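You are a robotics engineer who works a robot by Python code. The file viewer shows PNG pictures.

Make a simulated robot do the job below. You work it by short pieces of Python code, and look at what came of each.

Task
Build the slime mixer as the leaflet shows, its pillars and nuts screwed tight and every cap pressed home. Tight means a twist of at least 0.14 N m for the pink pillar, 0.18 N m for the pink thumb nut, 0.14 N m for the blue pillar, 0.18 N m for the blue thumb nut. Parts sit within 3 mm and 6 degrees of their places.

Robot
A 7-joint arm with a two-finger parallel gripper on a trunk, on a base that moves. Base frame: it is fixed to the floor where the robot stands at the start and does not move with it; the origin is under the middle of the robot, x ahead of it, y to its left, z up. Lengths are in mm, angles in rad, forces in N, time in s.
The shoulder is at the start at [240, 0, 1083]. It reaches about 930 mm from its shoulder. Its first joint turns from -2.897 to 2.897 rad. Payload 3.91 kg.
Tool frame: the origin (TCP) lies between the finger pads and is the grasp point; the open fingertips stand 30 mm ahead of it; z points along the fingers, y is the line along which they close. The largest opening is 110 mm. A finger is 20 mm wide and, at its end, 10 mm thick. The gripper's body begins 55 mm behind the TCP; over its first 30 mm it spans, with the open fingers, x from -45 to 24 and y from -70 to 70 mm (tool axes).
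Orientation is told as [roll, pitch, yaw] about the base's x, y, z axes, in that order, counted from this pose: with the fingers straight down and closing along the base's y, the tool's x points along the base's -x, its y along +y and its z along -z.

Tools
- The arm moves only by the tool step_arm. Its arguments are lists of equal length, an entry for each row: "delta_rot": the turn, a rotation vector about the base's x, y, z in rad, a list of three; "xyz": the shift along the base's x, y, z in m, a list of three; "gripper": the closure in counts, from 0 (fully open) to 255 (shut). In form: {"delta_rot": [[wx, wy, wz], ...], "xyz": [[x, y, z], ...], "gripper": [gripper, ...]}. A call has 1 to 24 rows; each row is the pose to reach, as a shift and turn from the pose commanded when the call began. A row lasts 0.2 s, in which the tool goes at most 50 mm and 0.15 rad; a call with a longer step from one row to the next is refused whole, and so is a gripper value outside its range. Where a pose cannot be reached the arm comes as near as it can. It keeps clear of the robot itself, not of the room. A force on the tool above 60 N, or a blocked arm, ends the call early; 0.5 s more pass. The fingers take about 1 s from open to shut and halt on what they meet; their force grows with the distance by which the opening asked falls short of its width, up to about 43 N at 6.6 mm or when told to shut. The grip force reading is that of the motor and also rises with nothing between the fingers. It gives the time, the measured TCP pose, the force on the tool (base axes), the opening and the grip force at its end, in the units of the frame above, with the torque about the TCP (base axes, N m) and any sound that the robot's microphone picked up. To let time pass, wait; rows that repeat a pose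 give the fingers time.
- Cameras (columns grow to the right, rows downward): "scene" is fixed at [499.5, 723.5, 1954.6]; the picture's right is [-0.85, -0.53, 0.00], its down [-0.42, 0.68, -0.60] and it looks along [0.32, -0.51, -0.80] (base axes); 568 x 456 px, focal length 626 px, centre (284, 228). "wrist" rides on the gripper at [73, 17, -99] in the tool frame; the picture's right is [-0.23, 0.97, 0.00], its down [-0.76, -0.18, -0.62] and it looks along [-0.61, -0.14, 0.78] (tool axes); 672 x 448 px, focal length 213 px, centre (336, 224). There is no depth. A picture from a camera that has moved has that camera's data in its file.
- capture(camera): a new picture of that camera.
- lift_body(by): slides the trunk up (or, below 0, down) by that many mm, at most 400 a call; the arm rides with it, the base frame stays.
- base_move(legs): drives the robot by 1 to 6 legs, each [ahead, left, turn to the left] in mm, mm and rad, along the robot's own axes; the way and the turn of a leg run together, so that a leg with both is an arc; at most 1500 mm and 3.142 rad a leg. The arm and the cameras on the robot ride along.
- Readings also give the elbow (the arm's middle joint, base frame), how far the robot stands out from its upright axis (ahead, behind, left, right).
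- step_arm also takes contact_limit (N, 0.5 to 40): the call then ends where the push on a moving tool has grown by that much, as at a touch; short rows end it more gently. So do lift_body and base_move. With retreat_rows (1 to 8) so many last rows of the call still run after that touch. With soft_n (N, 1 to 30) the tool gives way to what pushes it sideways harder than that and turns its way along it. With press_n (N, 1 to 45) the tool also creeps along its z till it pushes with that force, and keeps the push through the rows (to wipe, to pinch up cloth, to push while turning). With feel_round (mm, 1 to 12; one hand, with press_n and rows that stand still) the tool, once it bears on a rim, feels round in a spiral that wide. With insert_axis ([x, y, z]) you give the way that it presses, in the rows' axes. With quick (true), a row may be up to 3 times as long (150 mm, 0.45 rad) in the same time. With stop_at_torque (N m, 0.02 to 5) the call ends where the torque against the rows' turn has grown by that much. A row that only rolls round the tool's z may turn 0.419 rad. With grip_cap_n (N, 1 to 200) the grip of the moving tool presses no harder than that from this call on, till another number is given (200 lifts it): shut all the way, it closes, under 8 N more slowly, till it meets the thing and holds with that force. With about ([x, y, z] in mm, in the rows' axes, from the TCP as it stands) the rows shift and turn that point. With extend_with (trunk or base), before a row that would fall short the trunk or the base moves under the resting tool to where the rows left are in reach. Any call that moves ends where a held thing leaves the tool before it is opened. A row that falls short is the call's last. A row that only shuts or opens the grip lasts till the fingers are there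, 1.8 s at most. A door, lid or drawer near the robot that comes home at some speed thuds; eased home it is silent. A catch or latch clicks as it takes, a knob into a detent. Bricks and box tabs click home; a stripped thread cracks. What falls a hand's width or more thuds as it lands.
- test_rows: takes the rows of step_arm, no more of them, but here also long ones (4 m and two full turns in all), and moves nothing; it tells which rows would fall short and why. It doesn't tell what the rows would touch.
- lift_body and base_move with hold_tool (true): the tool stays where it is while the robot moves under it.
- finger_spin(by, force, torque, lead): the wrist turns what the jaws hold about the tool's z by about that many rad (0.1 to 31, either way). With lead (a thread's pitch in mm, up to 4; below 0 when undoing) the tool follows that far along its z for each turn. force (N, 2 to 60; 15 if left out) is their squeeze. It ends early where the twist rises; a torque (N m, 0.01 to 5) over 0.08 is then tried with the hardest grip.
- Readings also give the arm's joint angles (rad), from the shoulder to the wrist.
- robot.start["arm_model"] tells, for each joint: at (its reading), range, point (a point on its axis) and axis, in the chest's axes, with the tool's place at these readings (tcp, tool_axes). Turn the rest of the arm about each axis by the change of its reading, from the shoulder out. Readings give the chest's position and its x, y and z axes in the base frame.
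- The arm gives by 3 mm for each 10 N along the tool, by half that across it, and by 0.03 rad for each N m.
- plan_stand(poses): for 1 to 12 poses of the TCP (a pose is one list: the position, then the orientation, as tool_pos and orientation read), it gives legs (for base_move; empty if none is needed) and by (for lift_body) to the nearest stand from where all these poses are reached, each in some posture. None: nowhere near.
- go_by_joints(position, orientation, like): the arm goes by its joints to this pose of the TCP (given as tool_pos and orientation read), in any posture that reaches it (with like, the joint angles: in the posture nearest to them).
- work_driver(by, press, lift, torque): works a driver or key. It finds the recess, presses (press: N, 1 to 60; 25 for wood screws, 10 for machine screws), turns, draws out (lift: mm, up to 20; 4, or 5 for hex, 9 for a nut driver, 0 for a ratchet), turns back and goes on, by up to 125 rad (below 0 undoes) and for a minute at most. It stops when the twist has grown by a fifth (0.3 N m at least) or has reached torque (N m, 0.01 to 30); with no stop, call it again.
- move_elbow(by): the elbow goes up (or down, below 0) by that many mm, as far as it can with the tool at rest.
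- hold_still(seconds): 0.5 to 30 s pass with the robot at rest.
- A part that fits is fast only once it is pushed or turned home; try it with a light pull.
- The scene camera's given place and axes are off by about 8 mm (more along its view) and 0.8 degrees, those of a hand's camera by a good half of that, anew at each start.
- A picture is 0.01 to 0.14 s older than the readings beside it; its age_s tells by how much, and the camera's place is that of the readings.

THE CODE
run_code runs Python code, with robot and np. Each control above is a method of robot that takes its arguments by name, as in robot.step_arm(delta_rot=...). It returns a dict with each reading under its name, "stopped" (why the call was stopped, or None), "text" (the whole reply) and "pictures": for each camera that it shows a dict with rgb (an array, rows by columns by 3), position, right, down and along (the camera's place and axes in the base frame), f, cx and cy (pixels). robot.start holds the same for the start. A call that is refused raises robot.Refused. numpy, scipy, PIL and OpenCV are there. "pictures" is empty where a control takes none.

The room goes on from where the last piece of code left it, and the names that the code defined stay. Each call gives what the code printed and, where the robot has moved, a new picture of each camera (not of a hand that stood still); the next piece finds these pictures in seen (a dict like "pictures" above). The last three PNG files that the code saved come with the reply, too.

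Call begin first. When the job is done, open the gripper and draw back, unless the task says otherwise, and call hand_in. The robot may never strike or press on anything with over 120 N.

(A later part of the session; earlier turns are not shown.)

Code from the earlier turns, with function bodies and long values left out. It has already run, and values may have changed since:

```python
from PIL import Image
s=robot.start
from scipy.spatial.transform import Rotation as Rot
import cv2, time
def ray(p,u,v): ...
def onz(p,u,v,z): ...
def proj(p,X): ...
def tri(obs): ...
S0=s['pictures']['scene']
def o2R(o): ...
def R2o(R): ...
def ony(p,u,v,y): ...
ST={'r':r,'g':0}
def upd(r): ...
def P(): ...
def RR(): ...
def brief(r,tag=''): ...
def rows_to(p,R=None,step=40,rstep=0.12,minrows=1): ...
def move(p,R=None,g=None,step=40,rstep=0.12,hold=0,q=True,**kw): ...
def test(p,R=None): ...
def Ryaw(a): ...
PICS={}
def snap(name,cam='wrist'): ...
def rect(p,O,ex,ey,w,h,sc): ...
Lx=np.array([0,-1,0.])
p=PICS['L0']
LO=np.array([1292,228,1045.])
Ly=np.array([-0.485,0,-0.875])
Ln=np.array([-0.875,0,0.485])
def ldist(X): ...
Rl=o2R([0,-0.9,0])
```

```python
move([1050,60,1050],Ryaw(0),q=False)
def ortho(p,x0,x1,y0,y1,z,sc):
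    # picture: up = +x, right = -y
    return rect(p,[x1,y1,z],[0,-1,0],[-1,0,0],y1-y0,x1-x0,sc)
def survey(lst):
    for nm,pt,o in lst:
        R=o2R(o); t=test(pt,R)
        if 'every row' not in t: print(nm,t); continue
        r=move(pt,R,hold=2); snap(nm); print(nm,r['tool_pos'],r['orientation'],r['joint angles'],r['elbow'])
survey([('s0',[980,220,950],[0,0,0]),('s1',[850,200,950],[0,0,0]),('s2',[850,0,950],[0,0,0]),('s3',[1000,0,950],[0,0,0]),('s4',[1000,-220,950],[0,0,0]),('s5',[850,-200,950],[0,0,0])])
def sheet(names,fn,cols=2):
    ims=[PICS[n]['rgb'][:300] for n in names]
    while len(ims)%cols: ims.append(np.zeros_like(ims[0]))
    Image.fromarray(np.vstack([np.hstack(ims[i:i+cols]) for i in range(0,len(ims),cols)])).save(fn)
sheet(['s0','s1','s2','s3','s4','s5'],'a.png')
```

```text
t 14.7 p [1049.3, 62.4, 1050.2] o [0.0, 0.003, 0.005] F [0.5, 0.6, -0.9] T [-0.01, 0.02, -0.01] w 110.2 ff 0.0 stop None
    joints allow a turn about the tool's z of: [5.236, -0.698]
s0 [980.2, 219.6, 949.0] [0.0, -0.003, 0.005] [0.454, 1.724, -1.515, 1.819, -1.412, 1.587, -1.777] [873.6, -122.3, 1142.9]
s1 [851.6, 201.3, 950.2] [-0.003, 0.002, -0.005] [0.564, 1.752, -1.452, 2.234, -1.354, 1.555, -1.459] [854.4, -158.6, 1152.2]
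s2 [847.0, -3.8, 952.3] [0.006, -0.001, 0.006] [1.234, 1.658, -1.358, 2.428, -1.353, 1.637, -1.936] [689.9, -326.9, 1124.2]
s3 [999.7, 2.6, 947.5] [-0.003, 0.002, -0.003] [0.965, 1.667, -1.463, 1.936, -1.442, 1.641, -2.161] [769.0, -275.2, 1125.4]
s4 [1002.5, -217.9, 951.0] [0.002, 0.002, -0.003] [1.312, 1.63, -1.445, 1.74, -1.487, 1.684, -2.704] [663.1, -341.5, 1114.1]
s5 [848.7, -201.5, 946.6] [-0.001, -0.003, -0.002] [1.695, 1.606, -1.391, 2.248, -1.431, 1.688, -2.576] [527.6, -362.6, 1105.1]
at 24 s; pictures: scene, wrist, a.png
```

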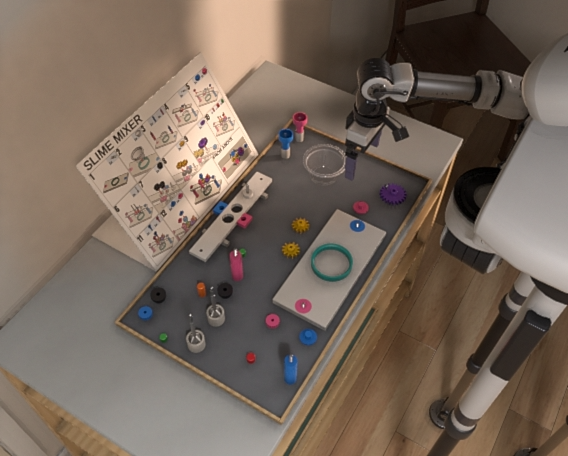

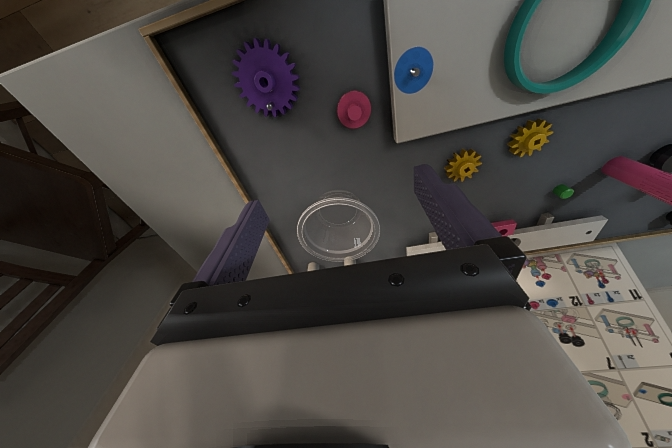

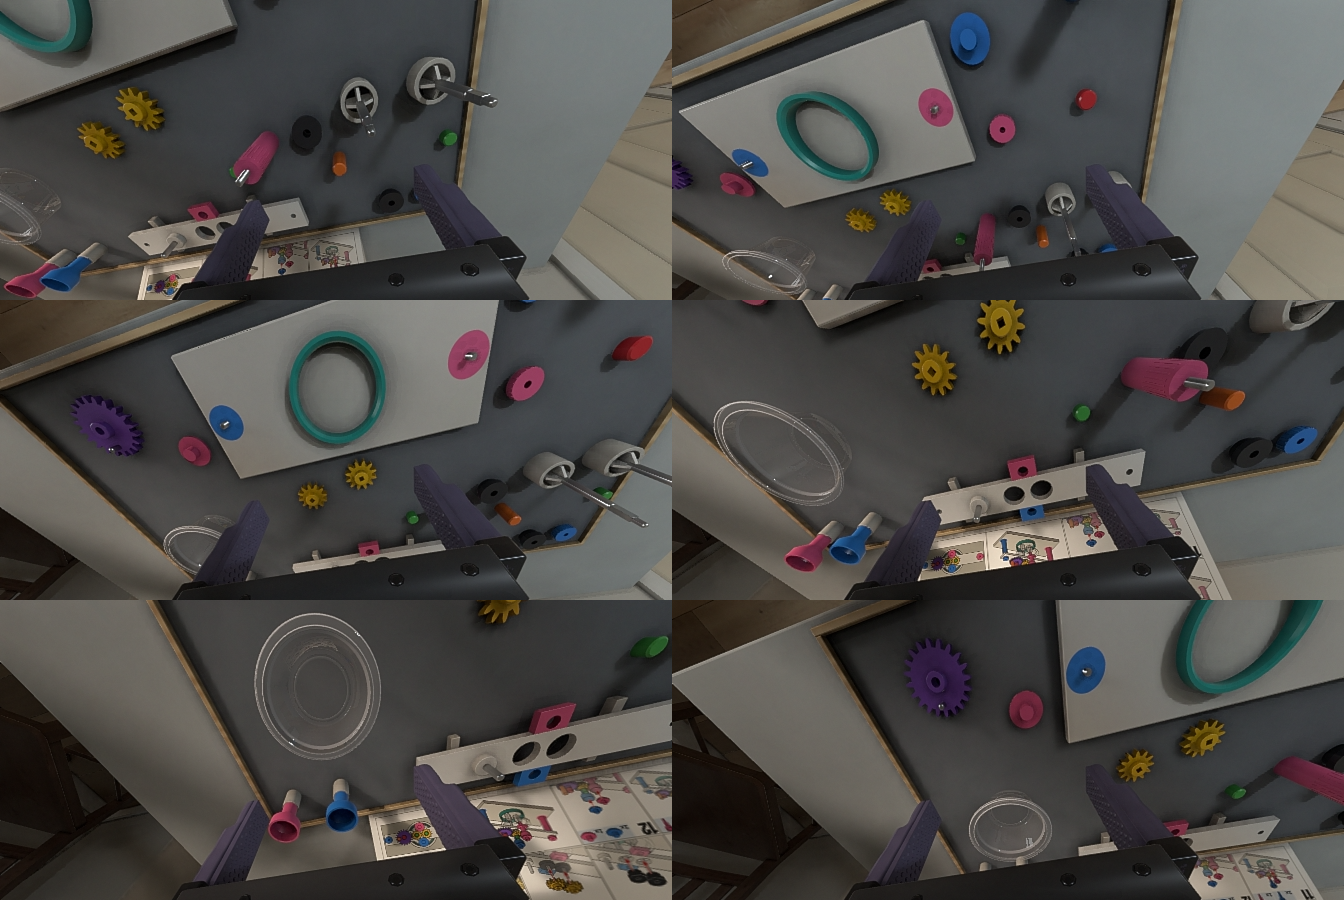

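```python
survey([('c0',[830,-60,880],[0,0,0]),('c1',[830,-100,880],[0,0,-0.8]),('c2',[830,-120,900],[0,0,-1.57]),('c3',[850,0,900],[0,0,-1.57]),('c4',[800,0,900],[0,0,-2.35]),('c5',[800,0,920],[0,0,-3.1]),('c6',[800,-150,900],[0,0,-3.1]),('c7',[850,-50,940],[0,0.3,-1.57]),('c8',[850,-50,940],[0.3,0,-1.0]),('c9',[870,30,900],[0,0.3,0])])
sheet(['c%d'%i for i in range(10)],'a.png')
```

```text
c0 [831.2, -60.4, 879.9] [-0.002, 0.0, 0.004] [1.443, 1.569, -1.543, 2.487, -1.55, 1.59, -2.103] [618.0, -353.9, 1075.6]
c1 [828.1, -100.2, 882.4] [-0.002, 0.002, -0.802] [1.56, 1.59, -1.539, 2.457, -1.532, 1.576, -1.442] [574.7, -360.5, 1085.7]
c2 [831.2, -119.3, 900.1] [0.006, -0.008, -1.571] [1.604, 1.63, -1.484, 2.433, -1.473, 1.583, -0.737] [560.8, -361.1, 1098.3]
c3 [848.6, 0.1, 898.8] [0.0, 0.0, -1.571] [1.223, 1.655, -1.492, 2.445, -1.456, 1.557, -0.347] [693.2, -326.6, 1107.6]
c4 would fall short: row 7 (row 7: joint 4 at its end (1 is at the shoulder); short by 9.0 mm and 0.105 rad; the last pose is in reach with the trunk moved by -50.0 mm; with extend_with the robot looks for a place from which the rows are in reach)
c5 would fall short: row 12, 13 (row 12: joint 4 at its end (1 is at the shoulder); short by 3.0 mm and 0.052 rad; the last pose is in reach with the trunk moved by -50.0 mm; with extend_with the robot looks for a place from which the rows are in reach)
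c6 [801.7, -150.5, 901.9] [-0.004, 0.01, -3.096] [1.77, 1.7, -1.491, 2.471, -1.431, 1.508, 0.654] [498.8, -356.0, 1120.0]
c7 [849.2, -48.9, 939.2] [0.002, 0.293, -1.573] [1.501, 1.51, -1.335, 2.374, -1.258, 1.546, -0.674] [599.2, -356.9, 1058.0]
c8 [850.6, -52.1, 941.1] [0.303, 0.003, -0.999] [1.55, 1.487, -1.295, 2.538, -1.513, 1.518, -1.157] [579.2, -357.6, 1051.0]
c9 [870.1, 31.6, 899.7] [-0.006, 0.304, 0.003] [1.007, 1.566, -1.511, 2.182, -1.26, 1.742, -1.939] [759.9, -284.7, 1074.1]
Traceback (most recent call last):
  File "code11", line 3, in <module>
    sheet(['c%d'%i for i in range(10)],'a.png')
    ~~~~~^^^^^^^^^^^^^^^^^^^^^^^^^^^^^^^^^^^^^^
  File "code10", line 13, in sheet
    ims=[PICS[n]['rgb'][:300] for n in names]
         ~~~~^^^
KeyError: 'c4'
at 41 s; pictures: scene, wrist
```

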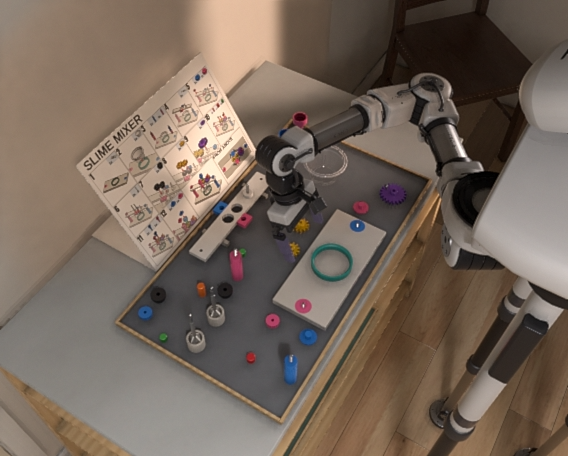

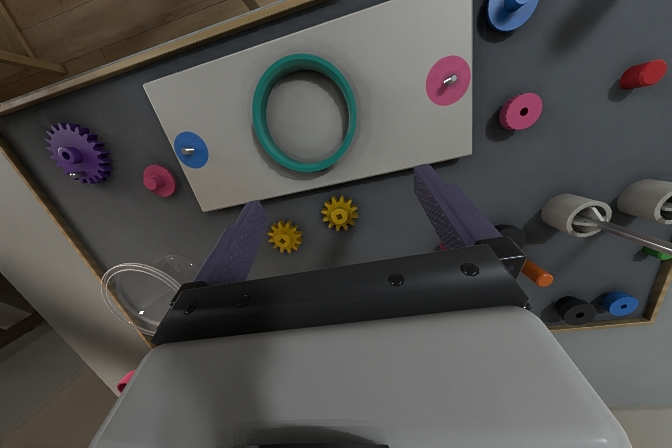

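```python
move([900,0,960],Ryaw(0))
r=upd(robot.base_move(legs=[[-45,0,0]])); print(r['text'])
survey([('d0',[830,0,880],[0,0,0]),('d1',[820,0,880],[0,0,-0.8]),('d2',[820,20,880],[0,0,-1.57]),('d3',[800,0,900],[0,0,-2.35]),('d4',[790,0,910],[0,0,-3.1]),('d5',[820,-130,860],[0,0,-3.1]),('d6',[820,-130,860],[0,0,-1.57]),('d7',[830,-130,860],[0,0,0.3]),('d8',[830,110,860],[0,0,0])])
sheet(['d%d'%i for i in range(9) if 'd%d'%i in PICS],'a.png')
```

```text
clock: 43.1
tool_pos: [854.3, 1.0, 960.6]
orientation: [0.003, -0.003, -0.001]
ft_force: [-0.4, -0.5, 0.9]
torque: [0.01, -0.02, 0.0]
grip_width: 110.2
finger_force: 0.0
joint angles: [1.133, 1.637, -1.333, 2.257, -1.368, 1.707, -1.995]
elbow: [674.2, -310.4, 1106.7]
trunk travel left (down, up): [-591.0, 91.0]
robot x, y, heading: [255.5, 2.4, 0.004]
stands out: [648.0, 340.0, 340.0, 375.0]
chest position: [392.5, 0.4, 1076.0]
chest axes: [[1.0, 0.0003, 0.001], [-0.0003, 1.0, -0.0001], [-0.001, 0.0, 1.0]]
d0 [828.9, -2.6, 879.5] [0.003, -0.003, -0.001] [1.194, 1.543, -1.534, 2.374, -1.562, 1.613, -1.962] [655.2, -319.9, 1067.9]
d1 [820.2, 2.3, 878.6] [-0.003, 0.004, -0.797] [1.194, 1.553, -1.534, 2.393, -1.55, 1.609, -1.143] [655.9, -319.7, 1068.8]
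d2 [819.5, 20.5, 881.6] [-0.001, 0.003, -1.575] [1.138, 1.538, -1.548, 2.393, -1.574, 1.609, -0.312] [679.4, -314.4, 1070.2]
d3 [799.8, -0.9, 898.8] [0.004, 0.003, -2.348] [1.23, 1.562, -1.494, 2.459, -1.52, 1.625, 0.436] [645.1, -327.8, 1082.7]
d4 [792.2, 0.1, 910.9] [-0.002, -0.006, -3.097] [1.241, 1.611, -1.47, 2.477, -1.461, 1.6, 1.196] [641.4, -330.1, 1103.8]
d5 [819.6, -130.7, 861.0] [0.0, 0.004, -3.102] [1.545, 1.56, -1.592, 2.325, -1.595, 1.56, 0.74] [538.0, -359.0, 1069.4]
d6 [820.6, -129.5, 860.2] [-0.002, -0.002, -1.571] [1.534, 1.59, -1.602, 2.321, -1.581, 1.538, -0.784] [538.2, -357.5, 1074.5]
d7 [828.8, -130.6, 858.3] [0.001, -0.004, 0.301] [1.518, 1.588, -1.611, 2.295, -1.585, 1.525, -2.665] [549.1, -356.8, 1081.3]
d8 [830.8, 108.4, 861.8] [-0.003, 0.005, 0.001] [0.841, 1.588, -1.595, 2.309, -1.569, 1.545, -1.674] [760.2, -245.1, 1073.8]
at 62 s; pictures: scene, wrist, a.png
```

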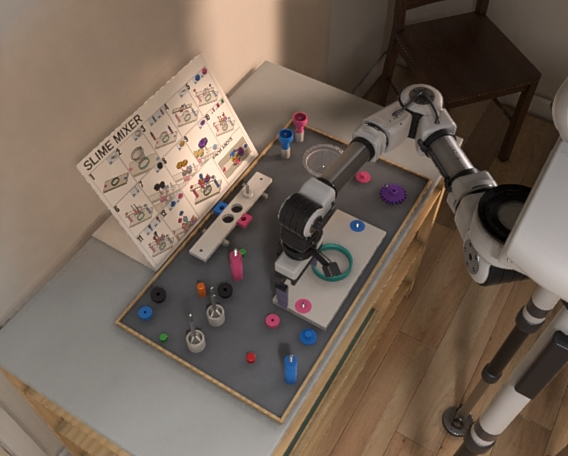

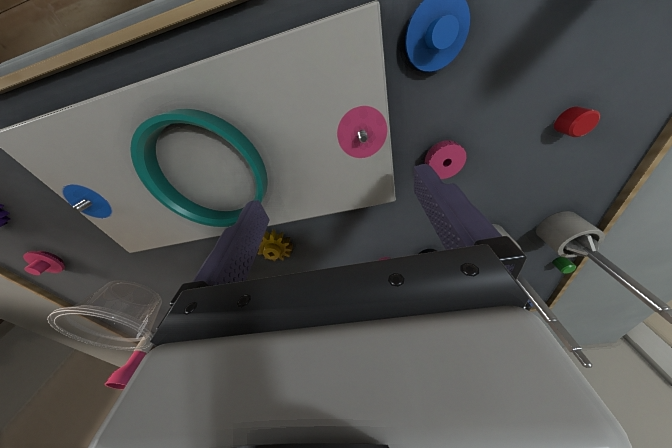

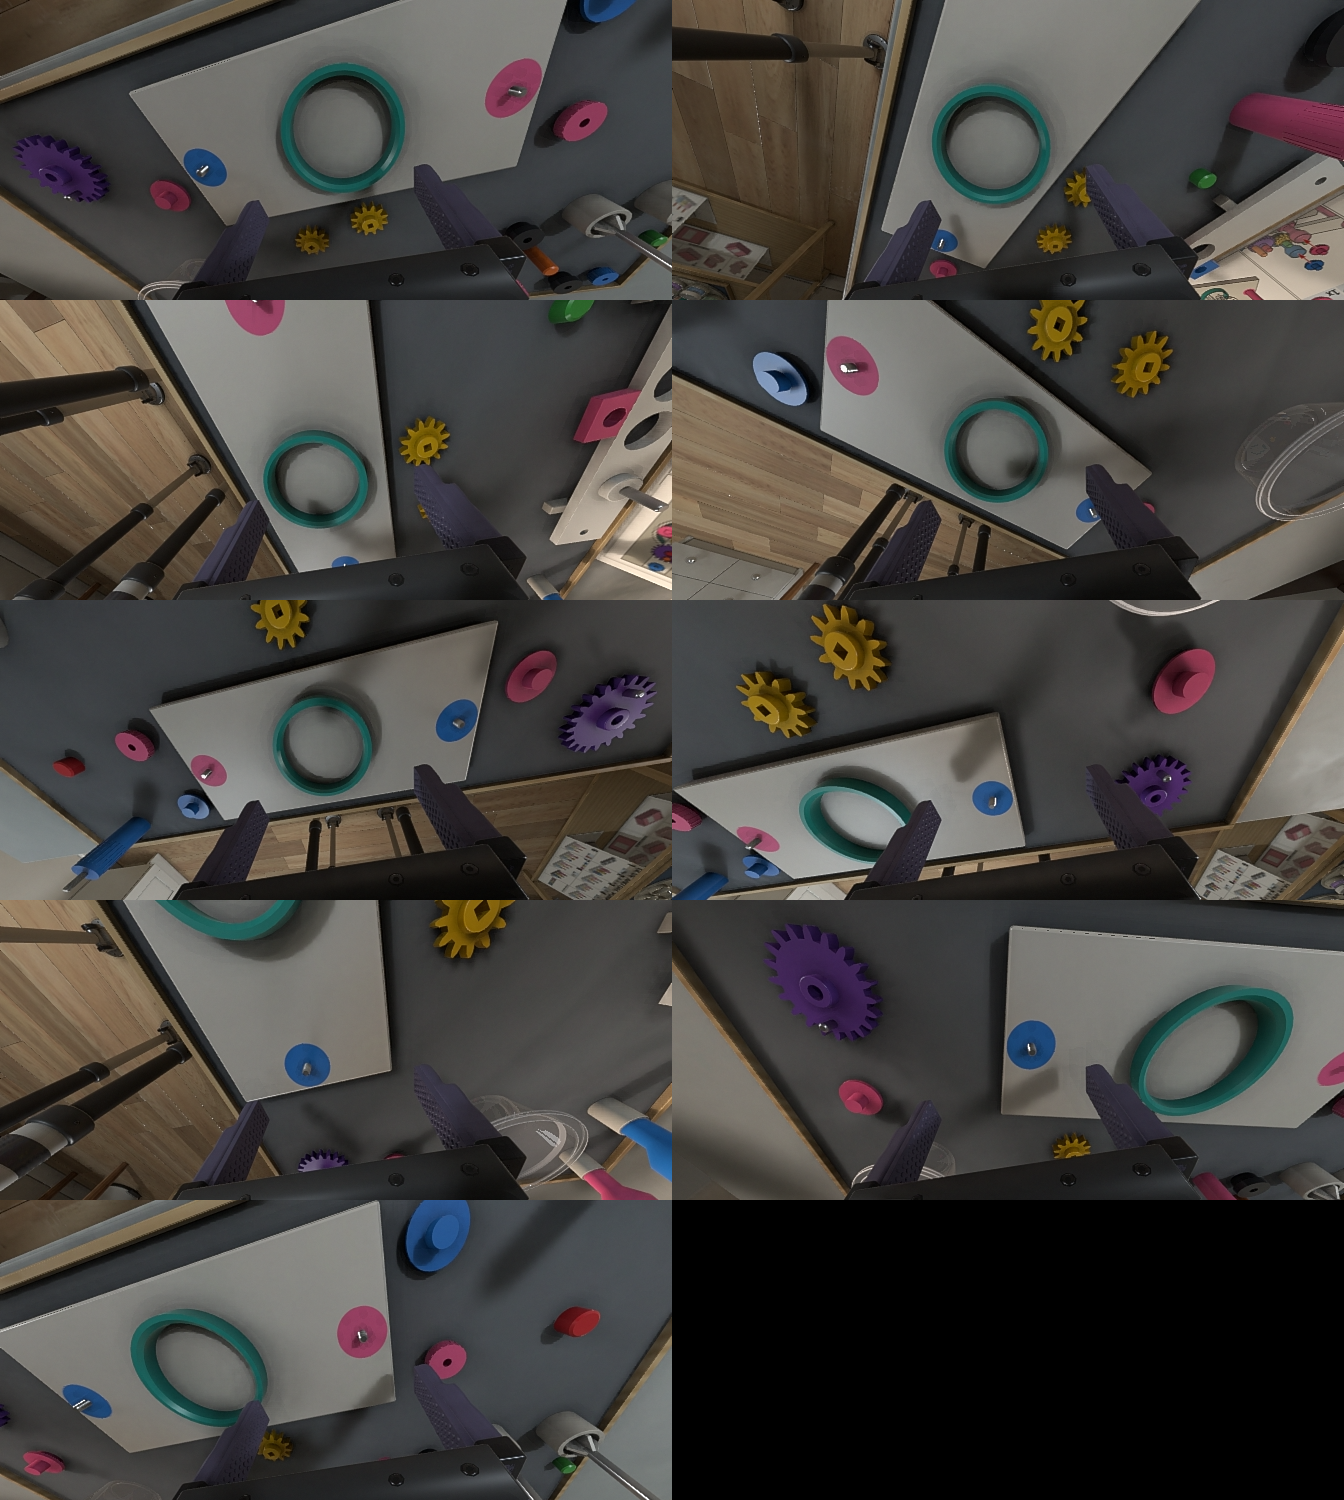

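```python
for n,p in PICS.items():
    Rc=np.stack([p['right'],p['down'],p['along']],1)
    t=p['tR'].T@(p['position']-p['tp']); Rt=p['tR'].T@Rc
    print(n,t,Rot.from_matrix(Rt).as_rotvec().round(4).tolist(),p['age_s'])
print(onz(S0,361,207,765),onz(S0,363,177,765))
print(onz(PICS['d0'],513,87,767),onz(PICS['d0'],205,166,767),onz(PICS['d4'],208,170,767),onz(PICS['d4'],456,120,767))
print(tri([(PICS['d0'],513,87),(PICS['d4'],208,170),(PICS['d8'],362,132)]))
```

```text
L0 [ 73.4   17.   -97.98] [-0.4793, -0.6029, 1.7257] 0.033
L1 [ 73.72  17.78 -98.75] [-0.4772, -0.605, 1.7242] 0.034
L2 [ 74.01  16.7  -98.93] [-0.4766, -0.6048, 1.7246] 0.037
L3 [ 73.67  19.97 -97.27] [-0.4785, -0.6003, 1.7244] 0.055
L4 [ 74.02  17.76 -99.25] [-0.4792, -0.5984, 1.7235] 0.041
s0 [ 73.62  17.07 -98.82] [-0.4767, -0.6044, 1.7249] 0.046
s1 [ 75.19  17.43 -97.9 ] [-0.4804, -0.605, 1.7241] 0.031
s2 [ 73.69  18.93 -97.86] [-0.4772, -0.6049, 1.7241] 0.05
s3 [ 74.75  17.68 -98.3 ] [-0.4763, -0.602, 1.7232] 0.036
s4 [ 75.44  16.07 -96.82] [-0.4774, -0.6028, 1.7234] 0.038
s5 [  74.44   17.95 -100.04] [-0.4771, -0.601, 1.7258] 0.056
c0 [ 74.43  17.6  -97.94] [-0.477, -0.6026, 1.7224] 0.042
c1 [ 73.54  16.9  -99.29] [-0.4801, -0.6032, 1.724] 0.045
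c2 [ 73.62  16.78 -98.39] [-0.4764, -0.6031, 1.726] 0.047
c3 [ 73.8   16.78 -99.4 ] [-0.4768, -0.6039, 1.7254] 0.049
c6 [ 72.17  16.77 -97.85] [-0.4779, -0.6033, 1.7219] 0.054
c7 [ 72.77  16.51 -98.76] [-0.4782, -0.5995, 1.7249] 0.025
c8 [ 73.96  15.66 -98.07] [-0.4798, -0.603, 1.7236] 0.027
c9 [  74.72   15.52 -100.12] [-0.4777, -0.6029, 1.7272] 0.048
d0 [ 74.42  18.42 -99.17] [-0.4762, -0.6016, 1.7233] 0.035
d1 [  73.07   15.47 -100.16] [-0.4789, -0.6015, 1.7254] 0.038
d2 [ 73.18  17.99 -99.9 ] [-0.478, -0.6031, 1.7218] 0.041
d3 [ 73.85  16.56 -99.01] [-0.4789, -0.6035, 1.7213] 0.043
d4 [ 72.85  16.19 -98.97] [-0.4776, -0.6041, 1.7264] 0.046
d5 [ 71.75  17.84 -99.11] [-0.482, -0.6012, 1.7221] 0.049
d6 [ 73.01  15.29 -98.08] [-0.4815, -0.6028, 1.7215] 0.053
d7 [ 73.12  18.63 -99.27] [-0.4787, -0.6012, 1.7241] 0.025
d8 [ 74.27  16.48 -97.78] [-0.4788, -0.6012, 1.7265] 0.044
[ 847.82 -196.96  765.  ] [ 888.93 -286.87  765.  ]
[809.28 156.15 767.  ] [ 811.96 -137.51  767.  ] [785.78 160.73 767.  ] [ 788.31 -126.11  767.  ]
(array([799.66, 132.  , 806.01]), [array([2.6, 0.2]), array([ 0.2, -1. ]), array([-1.5, -1.4])])
at 62 s; pictures: none, as the robot has not moved
```

```python
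move([830,80,1000],Ryaw(0),q=False)
from scipy.optimize import least_squares
from scipy.ndimage import map_coordinates
# nominal hand-eye
Rs=[];ts=[]
for n,p in PICS.items():
    Rc=np.stack([p['right'],p['down'],p['along']],1); ts.append(p['tR'].T@(p['position']-p['tp'])); Rs.append(p['tR'].T@Rc)
Rn=Rot.from_matrix(np.array(Rs)).mean().as_matrix(); tn=np.mean(ts,0)
print(Rn,tn)
for k in ['pictures']:
    p=ST['r']['pictures']['wrist']; Rc=np.stack([p['right'],p['down'],p['along']],1)
    print(RR().T@(p['position']-P()), Rot.from_matrix(RR().T@Rc).as_rotvec().round(4).tolist())
p=s['pictures']['wrist'];Rc=np.stack([p['right'],p['down'],p['along']],1);Rt=o2R(s['orientation'])
print(Rt.T@(p['position']-s['tool_pos']), Rot.from_matrix(Rt.T@Rc).as_rotvec().round(4).tolist())
def blobs(p,col,minA=150):
    hsv=cv2.cvtColor(p['rgb'],cv2.COLOR_RGB2HSV).astype(int);H,S,V=hsv[...,0],hsv[...,1],hsv[...,2]
    m={'pink':(H>155)&(H<178)&(S>90),'blue':(H>98)&(H<115)&(S>130)}[col]
    n,l,st,c=cv2.connectedComponentsWithStats(m.astype(np.uint8))
    return [(c[i],st[i,4]) for i in range(1,n) if st[i,4]>minA]
for n in ['s1','s2','s5','c0','c9','d0','d3','d4','d5','d6','d7','d8']:
    p=PICS[n]
    print(n,[onz(p,*(c+0.5),806)[:2].round(1).tolist() for col in ('pink','blue') for c,a in blobs(p,col) if abs(onz(p,*c,806)[0]-800)<20 and abs(abs(onz(p,*c,806)[1])-120)<25])
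```

```text
t 63.8 p [829.6, 82.9, 998.7] o [0.004, 0.0, 0.002] F [0.4, -0.4, 0.4] T [0.0, 0.0, -0.01] w 110.2 ff 0.1 stop None
    joints allow a turn about the tool's z of: [4.887, -1.222]
[[-0.23 -0.76 -0.61]
 [ 0.97 -0.18 -0.14]
 [-0.   -0.62  0.78]] [ 73.73  17.13 -98.69]
Traceback (most recent call last):
  File "code14", line 12, in <module>
    p=ST['r']['pictures']['wrist']; Rc=np.stack([p['right'],p['down'],p['along']],1)
      ~~~~~~~~~~~~~~~~~~~^^^^^^^^^
KeyError: 'wrist'
at 64 s; pictures: scene, wrist
```

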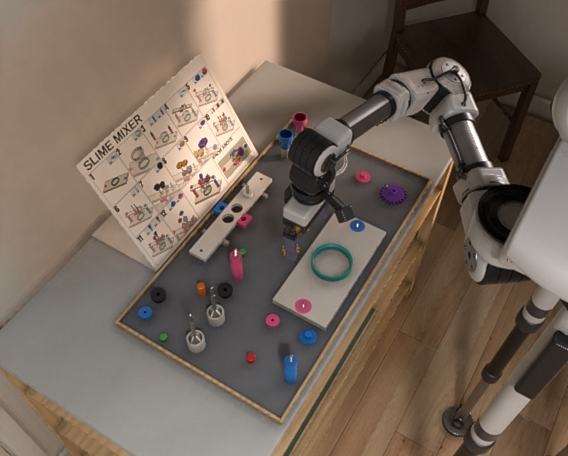

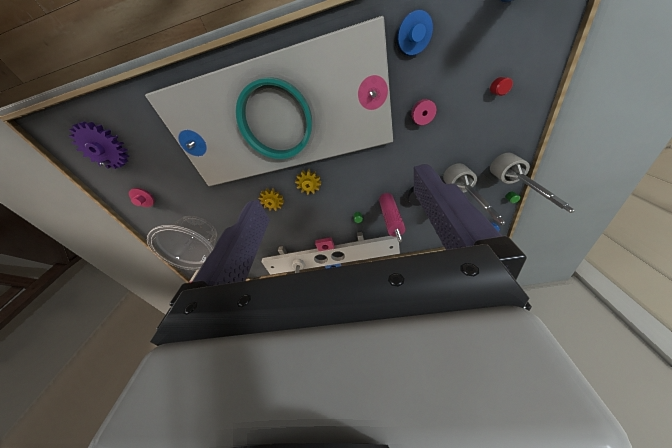

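```python
rc=robot.capture(camera='wrist'); print(rc['text'], rc.keys())
print(ST['r']['tool_pos'],ST['r']['orientation'])
p=rc['pictures']['wrist']; Rc=np.stack([p['right'],p['down'],p['along']],1)
print(p['position'],RR().T@(p['position']-P()), Rot.from_matrix(RR().T@Rc).as_rotvec().round(4).tolist())
print(seen['wrist']['position'])
p=s['pictures']['wrist'];Rc=np.stack([p['right'],p['down'],p['along']],1);Rt=o2R(s['orientation'])
print(Rt.T@(p['position']-s['tool_pos']), Rot.from_matrix(Rt.T@Rc).as_rotvec().round(4).tolist())
def blobs(p,col,minA=150):
    hsv=cv2.cvtColor(p['rgb'],cv2.COLOR_RGB2HSV).astype(int);H,S,V=hsv[...,0],hsv[...,1],hsv[...,2]
    m={'pink':(H>155)&(H<178)&(S>90),'blue':(H>98)&(H<115)&(S>130)}[col]
    n,l,st,c=cv2.connectedComponentsWithStats(m.astype(np.uint8))
    return [(c[i],st[i,4]) for i in range(1,n) if st[i,4]>minA]
for n in ['s1','s2','s5','c0','c9','d0','d3','d4','d5','d6','d7','d8']:
    p=PICS[n]
    print(n,[onz(p,*(c+0.5),806)[:2].round(1).tolist() for col in ('pink','blue') for c,a in blobs(p,col) if abs(onz(p,*c,806)[0]-800)<20 and abs(abs(onz(p,*c,806)[1])-120)<25])
```

```text
taken dict_keys(['stopped', 'text', 'taken', 'pictures'])
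[829.6, 82.9, 998.7] [0.004, 0.0, 0.002]
[ 756.    98.  1098.6] [ 73.57  15.65 -99.84] [-0.4781, -0.6026, 1.7261]
[ 756.    98.  1098.6]
[ 72.7   16.8  -98.93] [-0.4787, -0.6034, 1.721]
s1 [[800.9, 137.9], [803.5, -101.4]]
s2 [[800.2, 131.3], [803.0, -110.5]]
s5 [[801.7, -116.6]]
c0 [[799.2, 127.4], [802.5, -111.8]]
c9 [[801.5, 131.8], [803.7, -109.2]]
d0 [[799.8, 130.5], [802.3, -109.5]]
d3 [[798.1, 131.2], [795.5, -104.7]]
d4 [[798.2, 132.1], [800.3, -108.4]]
d5 [[799.1, 119.3], [801.3, -115.7]]
d6 [[800.5, -115.1]]
d7 [[806.0, 119.0], [801.7, -114.5]]
d8 [[800.7, 133.0], [802.7, -102.3]]
at 64 s; pictures: none, as the robot has not moved
```

```python
HE=dict(dr=np.zeros(3),dt=np.zeros(3),f=213.,cx=336.,cy=224.,k1=0.)
def cam(p,he=None,dp=None):
    he=he or HE
    Rc=np.stack([p['right'],p['down'],p['along']],1); U,_,Vt=np.linalg.svd(Rc); Rc=U@Vt
    if p['f']>400:
        o=np.array(p['position'],float); f,cx,cy=p['f'],p['cx'],p['cy']
    else:
        o=np.array(p['position'])+Rc@he['dt']; Rc=Rc@Rot.from_rotvec(he['dr']).as_matrix(); f,cx,cy=he['f'],he['cx'],he['cy']
    if dp is None: dp=p.get('dp')
    if dp is not None:
        Q=Rot.from_rotvec(dp[3:]).as_matrix(); c=p['tp'] if p['f']<400 else o
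        o=c+Q@(o-c)+dp[:3]; Rc=Q@Rc
    return dict(position=o,right=Rc[:,0],down=Rc[:,1],along=Rc[:,2],f=f,cx=cx,cy=cy,rgb=p['rgb'],R=Rc)
def backz(c,uv,z):
    d=np.c_[(uv[:,0]-c['cx'])/c['f'],(uv[:,1]-c['cy'])/c['f'],np.ones(len(uv))]@c['R'].T
    return c['position']+d*((z-c['position'][2])/d[:,2])[:,None]
def circ(C,r,n=72):
    a=np.arange(n)*2*np.pi/n
    return np.array(C,float)+np.c_[r*np.cos(a),r*np.sin(a),0*a]
def samp(img,uv): return map_coordinates(img,[uv[...,1]-0.5,uv[...,0]-0.5],order=1,mode='nearest')
FM=np.zeros((448,672),np.uint8)
def fmask_open():
    m=np.zeros((448,672),np.uint8)
    for poly in ([(247,198),(262,197),(273,220),(252,282),(190,288),(190,278)],[(411,163),(430,161),(446,181),(462,183),(506,238),(440,254),(411,196)],[(175,284),(510,233),(530,255),(535,305),(640,448),(85,448),(147,342)]):
        cv2.fillPoly(m,[np.array(poly)],1)
    return cv2.dilate(m,np.ones((5,5),np.uint8))
FM=fmask_open()
def chroma(p,col):
    a=p['rgb'].astype(float);R,G,B=a[...,0],a[...,1],a[...,2]
    return {'pink':R-G,'blue':B-R,'teal':G-R,'yellow':R-B,'green':G-(R+B)/2,'red':R-G,'orange':R-B,'purple':B-G,'dark':-(R+G+B)/3,'light':(R+G+B)/3}[col]
def edges(c,img,C,r,w=4,n=72,sign=1,thr=6,mask=None):
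    # points where img falls going outward (sign=1)
    X=circ(C,r,n); uv=proj(c,X); t=np.roll(uv,-1,0)-np.roll(uv,1,0); nr=np.c_[t[:,1],-t[:,0]]; nr/=np.linalg.norm(nr,axis=1)[:,None]
    if np.mean(np.sum(nr*(uv-uv.mean(0)),1))<0: nr=-nr
    ss=np.arange(-w,w+0.01,0.25); pts=uv[:,None]+nr[:,None]*ss[None,:,None]
    g=sign*(samp(img,pts-nr[:,None]*0.75)-samp(img,pts+nr[:,None]*0.75))
    out=[]
    H,W=img.shape
    front=((X-c['position'])@c['along'])>10
    for i in range(n):
        j=g[i].argmax()
        if not front[i] or g[i,j]<thr or j<2 or j>len(ss)-3: continue
        lo,hi=max(0,j-5),min(len(ss),j+6); ww=np.clip(g[i,lo:hi]-0.5*g[i,j],0,None); q=uv[i]+nr[i]*(ww@ss[lo:hi]/ww.sum())
        if not(3<q[0]<W-3 and 3<q[1]<H-3): continue
        if mask is not None and mask[int(q[1]),int(q[0])]: continue
        out.append(q)
    return np.array(out).reshape(-1,2)
def cres(c,uv,C,r):
    X=backz(c,uv,C[2]); d=X[:,:2]-np.array(C[:2]); n=np.linalg.norm(d,axis=1)
    Y=X.copy(); Y[:,:2]=np.array(C[:2])+d/n[:,None]*r
    T=Y.copy(); T[:,0]+=-d[:,1]/n*0.1; T[:,1]+=d[:,0]/n*0.1
    a=proj(c,Y); t=proj(c,T)-a; t/=np.linalg.norm(t,axis=1)[:,None]
    e=uv-a
    return np.sign(n-r)*np.abs(e[:,0]*t[:,1]-e[:,1]*t[:,0])
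names=[n for n in PICS if n[0] in 'scd']
OBS=[]
for n in names:
    p=PICS[n];c=cam(p)
    for k,(col,C0) in enumerate([('pink',(800,131)),('blue',(802,-110))]):
        for cc,a in blobs(p,col,120):
            X=onz(c,*(cc+0.5),806)
            if np.linalg.norm(X[:2]-C0)<16:
                img=chroma(p,col); C=X.copy(); r_=19
                for w in (8,3):
                    uv=edges(c,img,C,r_,w=w,thr=15,mask=FM)
                    if len(uv)<25: break
                    o=least_squares(lambda x:cres(c,uv,[x[0],x[1],806],x[2]),[C[0],C[1],r_],loss='soft_l1',f_scale=0.3); C[:2]=o.x[:2]; r_=o.x[2]
                else:
                    OBS.append((n,k,uv)); print(n,col,o.x,len(uv),np.median(abs(o.fun)).round(2))
```

```text
s1 pink [801.75 137.57  17.36] 72 0.03
s1 blue [ 804.4  -102.91   17.09] 68 0.08
s2 pink [801.26 131.3   17.46] 72 0.05
s2 blue [ 803.86 -111.03   17.17] 72 0.05
s5 blue [ 802.81 -116.8    17.43] 72 0.04
c0 pink [800.78 127.7   17.32] 72 0.12
c0 blue [ 803.71 -112.27   17.04] 72 0.06
c1 blue [ 801.98 -115.06   17.07] 72 0.04
c2 blue [ 802.22 -114.97   17.02] 72 0.06
c3 blue [ 802.98 -109.7    16.88] 72 0.08
c6 pink [796.5  124.    17.02] 68 0.08
c6 blue [ 799.24 -114.31   17.08] 72 0.04
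c7 blue [ 802.77 -111.1    16.91] 72 0.05
c8 blue [ 803.94 -113.39   17.06] 43 0.03
c9 pink [802.04 131.66  17.5 ] 72 0.05
c9 blue [ 804.09 -109.99   17.16] 72 0.06
d0 pink [801.19 130.45  17.38] 72 0.08
d0 blue [ 803.53 -110.13   17.06] 72 0.09
d1 blue [ 801.32 -110.84   16.93] 38 0.06
d3 pink [796.78 130.82  17.3 ] 72 0.07
d3 blue [ 800.   -109.25   16.89] 30 0.03
d4 pink [797.03 132.66  17.18] 72 0.05
d4 blue [ 799.2  -108.54   17.29] 72 0.04
d5 pink [797.71 120.48  16.82] 68 0.08
d5 blue [ 799.91 -115.4    16.96] 72 0.03
d6 blue [ 800.19 -116.55   16.97] 72 0.04
d7 blue [ 803.13 -114.35   17.  ] 72 0.05
d8 pink [802.05 132.73  17.14] 72 0.04
d8 blue [ 804.06 -103.78   16.81] 68 0.12
at 64 s; pictures: none, as the robot has not moved
```

```python
def subs(uv,k=24): return uv[np.linspace(0,len(uv)-1,min(k,len(uv))).astype(int)]
def BA(OBS,circles,fixint=True,verbose=True):
    nm=sorted({o[0] for o in OBS}); nc=len(circles)
    def unpack(x):
        he=dict(dr=x[0:3],dt=x[3:6],f=213+x[6],cx=336+x[7],cy=224+x[8])
        C=x[9:9+4*nc].reshape(nc,4); D=x[9+4*nc:].reshape(-1,6)*[1,1,1,1e-3,1e-3,1e-3]
        return he,C,D
    def f(x):
        he,C,D=unpack(x); cs={n:cam(PICS[n],he,D[i]) for i,n in enumerate(nm)}
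        res=[cres(cs[n],subs(uv),C[k,:3],C[k,3])/0.2 for n,k,uv in OBS]
        res=[np.sign(e)*np.sqrt(2*(np.sqrt(1+e*e)-1)) for e in res]
        pr=(D/[0.7,0.7,0.7,0.002,0.002,0.002]).ravel()
        return np.concatenate(res+[pr,x[0:3]/0.01,x[3:6]/5,x[6:9]/(0.01 if fixint else 3)])
    x0=np.r_[HE['dr'],HE['dt'],0,0,0,np.ravel(circles),np.zeros(6*len(nm))]
    o=least_squares(f,x0,x_scale=np.r_[[.01]*3,[1]*(len(x0)-3)],max_nfev=25)
    he,C,D=unpack(o.x); cov=np.linalg.inv(o.jac.T@o.jac); sd=np.sqrt(np.diag(cov))
    if verbose:
        print('cost',o.cost,'dr',he['dr'].round(4).tolist(),'dt',he['dt'],he['f'],he['cx'],he['cy'],'sd',sd[:9].round(4).tolist())
        print(C,sd[9:9+4*nc].reshape(nc,4)); print('pose rms',D.std(0).round(4).tolist())
    return he,C,dict(zip(nm,D))
t0=time.time()
he,C,D=BA(OBS,[[800,131,798,17.5],[802,-110,798,17.5]]);print(time.time()-t0)
he2,C2,D2=BA(OBS,C,False)
for n in D: print(n,D[n][:3],(D[n][3:]*1000).round(1))
```

```text
cost 65.85578609765456 dr [-0.0132, -0.0062, 0.0021] dt [ 1.55 -2.94 -7.58] 212.99985458696295 335.9998151829573 224.0001363273579 sd [0.0014, 0.0013, 0.0016, 0.2797, 0.9872, 1.2308, 0.01, 0.01, 0.01]
[[ 799.05  135.68  803.9    17.91]
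 [ 800.66 -113.92  803.91   17.81]] [[0.38 0.37 1.53 0.04]
 [0.23 0.23 1.52 0.04]]
pose rms [0.3736, 0.5978, 0.5022, 0.0006, 0.0005, 0.0009]
22.898595094680786
cost 65.28857842945399 dr [-0.0128, -0.0061, 0.0021] dt [ 1.34 -2.73 -7.27] 212.53885736676648 335.7675225405916 224.02413695571968 sd [0.0033, 0.0013, 0.0016, 0.4041, 1.0208, 1.531, 0.9108, 0.3591, 0.7661]
[[ 799.08  135.69  804.03   17.91]
 [ 800.67 -113.94  804.03   17.81]] [[0.38 0.38 1.53 0.04]
 [0.24 0.23 1.53 0.04]]
pose rms [0.3821, 0.5987, 0.4943, 0.0006, 0.0005, 0.0009]
c0 [-0.32 -0.32  0.58] [ 1.4  0.8 -1.8]
c1 [ 0.2   0.01 -0.21] [ 0.1 -0.   0. ]
c2 [-0.95 -0.34  0.66] [-0.3  1.1  0.1]
c3 [-0.11  0.09  0.18] [-0.   0.1 -0.1]
c6 [-0.1  -0.28  0.1 ] [-0.8 -0.1 -1.7]
c7 [-0.01 -0.22  0.95] [-1.2  0.7  0.1]
c8 [-0.3   0.3   0.29] [ 0.   0.7 -0.3]
c9 [-0.07  0.37 -1.22] [ 0.1 -0.6  2. ]
d0 [ 0.07 -0.12 -0.41] [-0.2 -0.   0.3]
d1 [ 0.89  0.69 -0.58] [ 1.  -0.7  0.7]
d3 [-0.1  -0.23  0.12] [-0.9  0.2 -0.4]
d4 [-0.1  -1.18 -0.23] [-0.5 -0.   1. ]
d5 [ 0.18  1.32 -0.37] [ 0.3 -0.8 -1.2]
d6 [ 0.37  0.58 -0.22] [ 0.2 -0.2 -0.1]
d7 [ 0.14 -0.8   0.05] [-0.3 -0.1  0.2]
d8 [-0.45  0.89 -0.  ] [-0.8  0.4  1.2]
s1 [ 0.47 -0.87  0.07] [ 0.2 -0.1  0.1]
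s2 [-0.06  0.08  0.7 ] [-0.4  0.3  0.3]
s5 [ 0.25  0.02 -0.45] [-0.4 -0.4 -0.2]
at 64 s; pictures: none, as the robot has not moved
```

```python
HE.update(dr=he['dr'],dt=he['dt'])
# nominal hand-eye from mean of all pictures
def toolcam(he=None):
    he=he or HE
    Rc=Rn@Rot.from_rotvec(he['dr']).as_matrix(); o=tn+Rn@he['dt']
    return dict(position=o,right=Rc[:,0],down=Rc[:,1],along=Rc[:,2],f=he['f'],cx=he['cx'],cy=he['cy'],R=Rc)
tc=toolcam(); print(tc['position'])
def zoom(img,u0,v0,u1,v1,k):
    return cv2.resize(img[v0:v1,u0:u1],None,fx=k,fy=k,interpolation=cv2.INTER_CUBIC)
im=np.clip(PICS['d7']['rgb'].astype(float)*1.6,0,255).astype(np.uint8)
im2=np.clip(PICS['d0']['rgb'].astype(float)*1.6,0,255).astype(np.uint8)
outs=[]
for I,(u0,v0),sg in ((im2,(215,180),-1),(im2,(400,150),1)):
    z=zoom(I,u0,v0,u0+70,v0+70,10).copy()
    for x in (-10,10):
        for y in (55.1,65.1):
            q=(proj(tc,[x,sg*y,30])-[u0,v0])*10; cv2.circle(z,tuple(q.astype(int)),4,(255,255,0),-1)
    outs.append(z)
Image.fromarray(np.hstack(outs)).save('a.png')
p=snap('hi0'); Image.fromarray(ortho(cam(p),700,1150,-400,400,792,1.7)).save('b.png')
```

```text
[  80.22   20.24 -102.78]
at 64 s; pictures: a.png, b.png
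```

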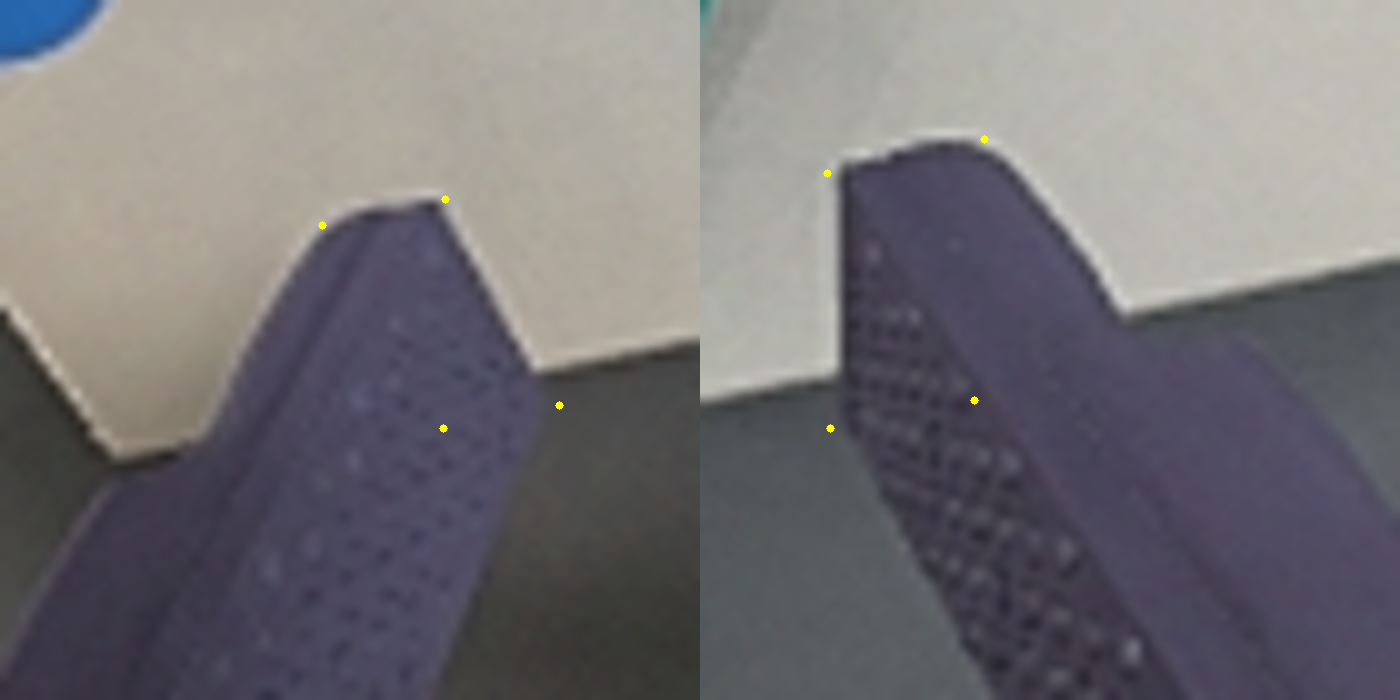

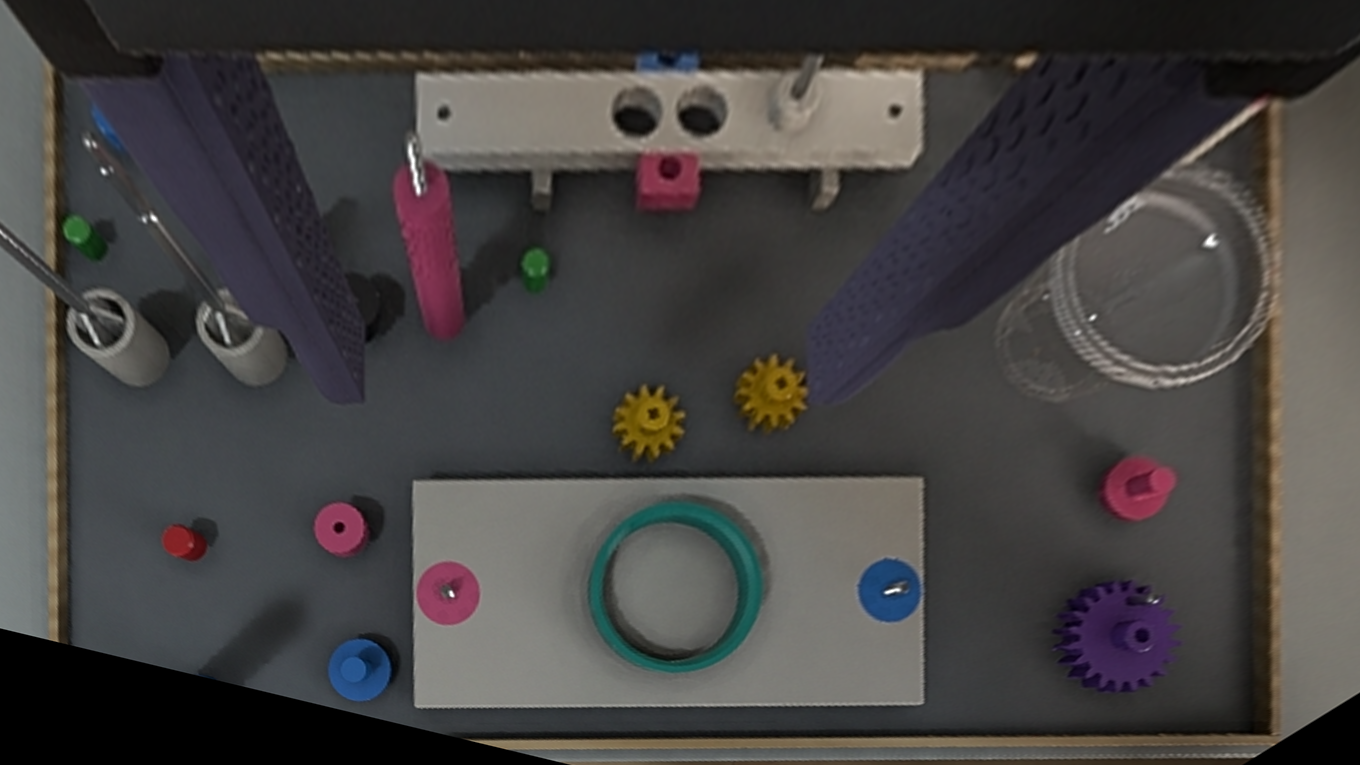

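```python
survey([('e0',[860,260,1010],[0,0,0]),('e1',[1000,280,1010],[0,0,0]),('e2',[1090,230,1010],[0,0,0]),('e3',[1090,30,980],[0,0,0]),('e4',[1090,-200,980],[0,0,0]),('e5',[960,-250,960],[0,0,0])])
sheet(['e%d'%i for i in range(6) if 'e%d'%i in PICS],'a.png')
```

```text
e0 [861.4, 257.6, 1011.7] [0.002, 0.002, 0.002] [0.391, 1.84, -1.374, 1.911, -1.25, 1.656, -1.578] [826.3, -99.8, 1173.4]
e1 [998.5, 281.6, 1007.1] [-0.003, -0.004, 0.0] [0.215, 1.81, -1.478, 1.407, -1.354, 1.7, -1.925] [841.7, -39.9, 1160.0]
e2 [1087.6, 228.2, 1013.1] [-0.001, -0.002, -0.002] [0.185, 1.799, -1.511, 1.073, -1.4, 1.731, -2.231] [844.1, -28.7, 1153.4]
e3 [1092.1, 33.0, 975.7] [-0.001, -0.002, 0.0] [0.623, 1.744, -1.496, 1.332, -1.421, 1.682, -2.416] [802.3, -177.6, 1136.0]
e4 [1091.8, -202.3, 982.7] [0.007, 0.002, 0.0] [0.909, 1.737, -1.489, 1.145, -1.445, 1.714, -2.889] [737.6, -259.0, 1131.8]
e5 [960.4, -249.6, 959.6] [-0.004, 0.003, 0.0] [1.33, 1.702, -1.454, 1.662, -1.431, 1.679, -2.794] [610.7, -340.2, 1121.1]
at 73 s; pictures: scene, wrist, a.png
```

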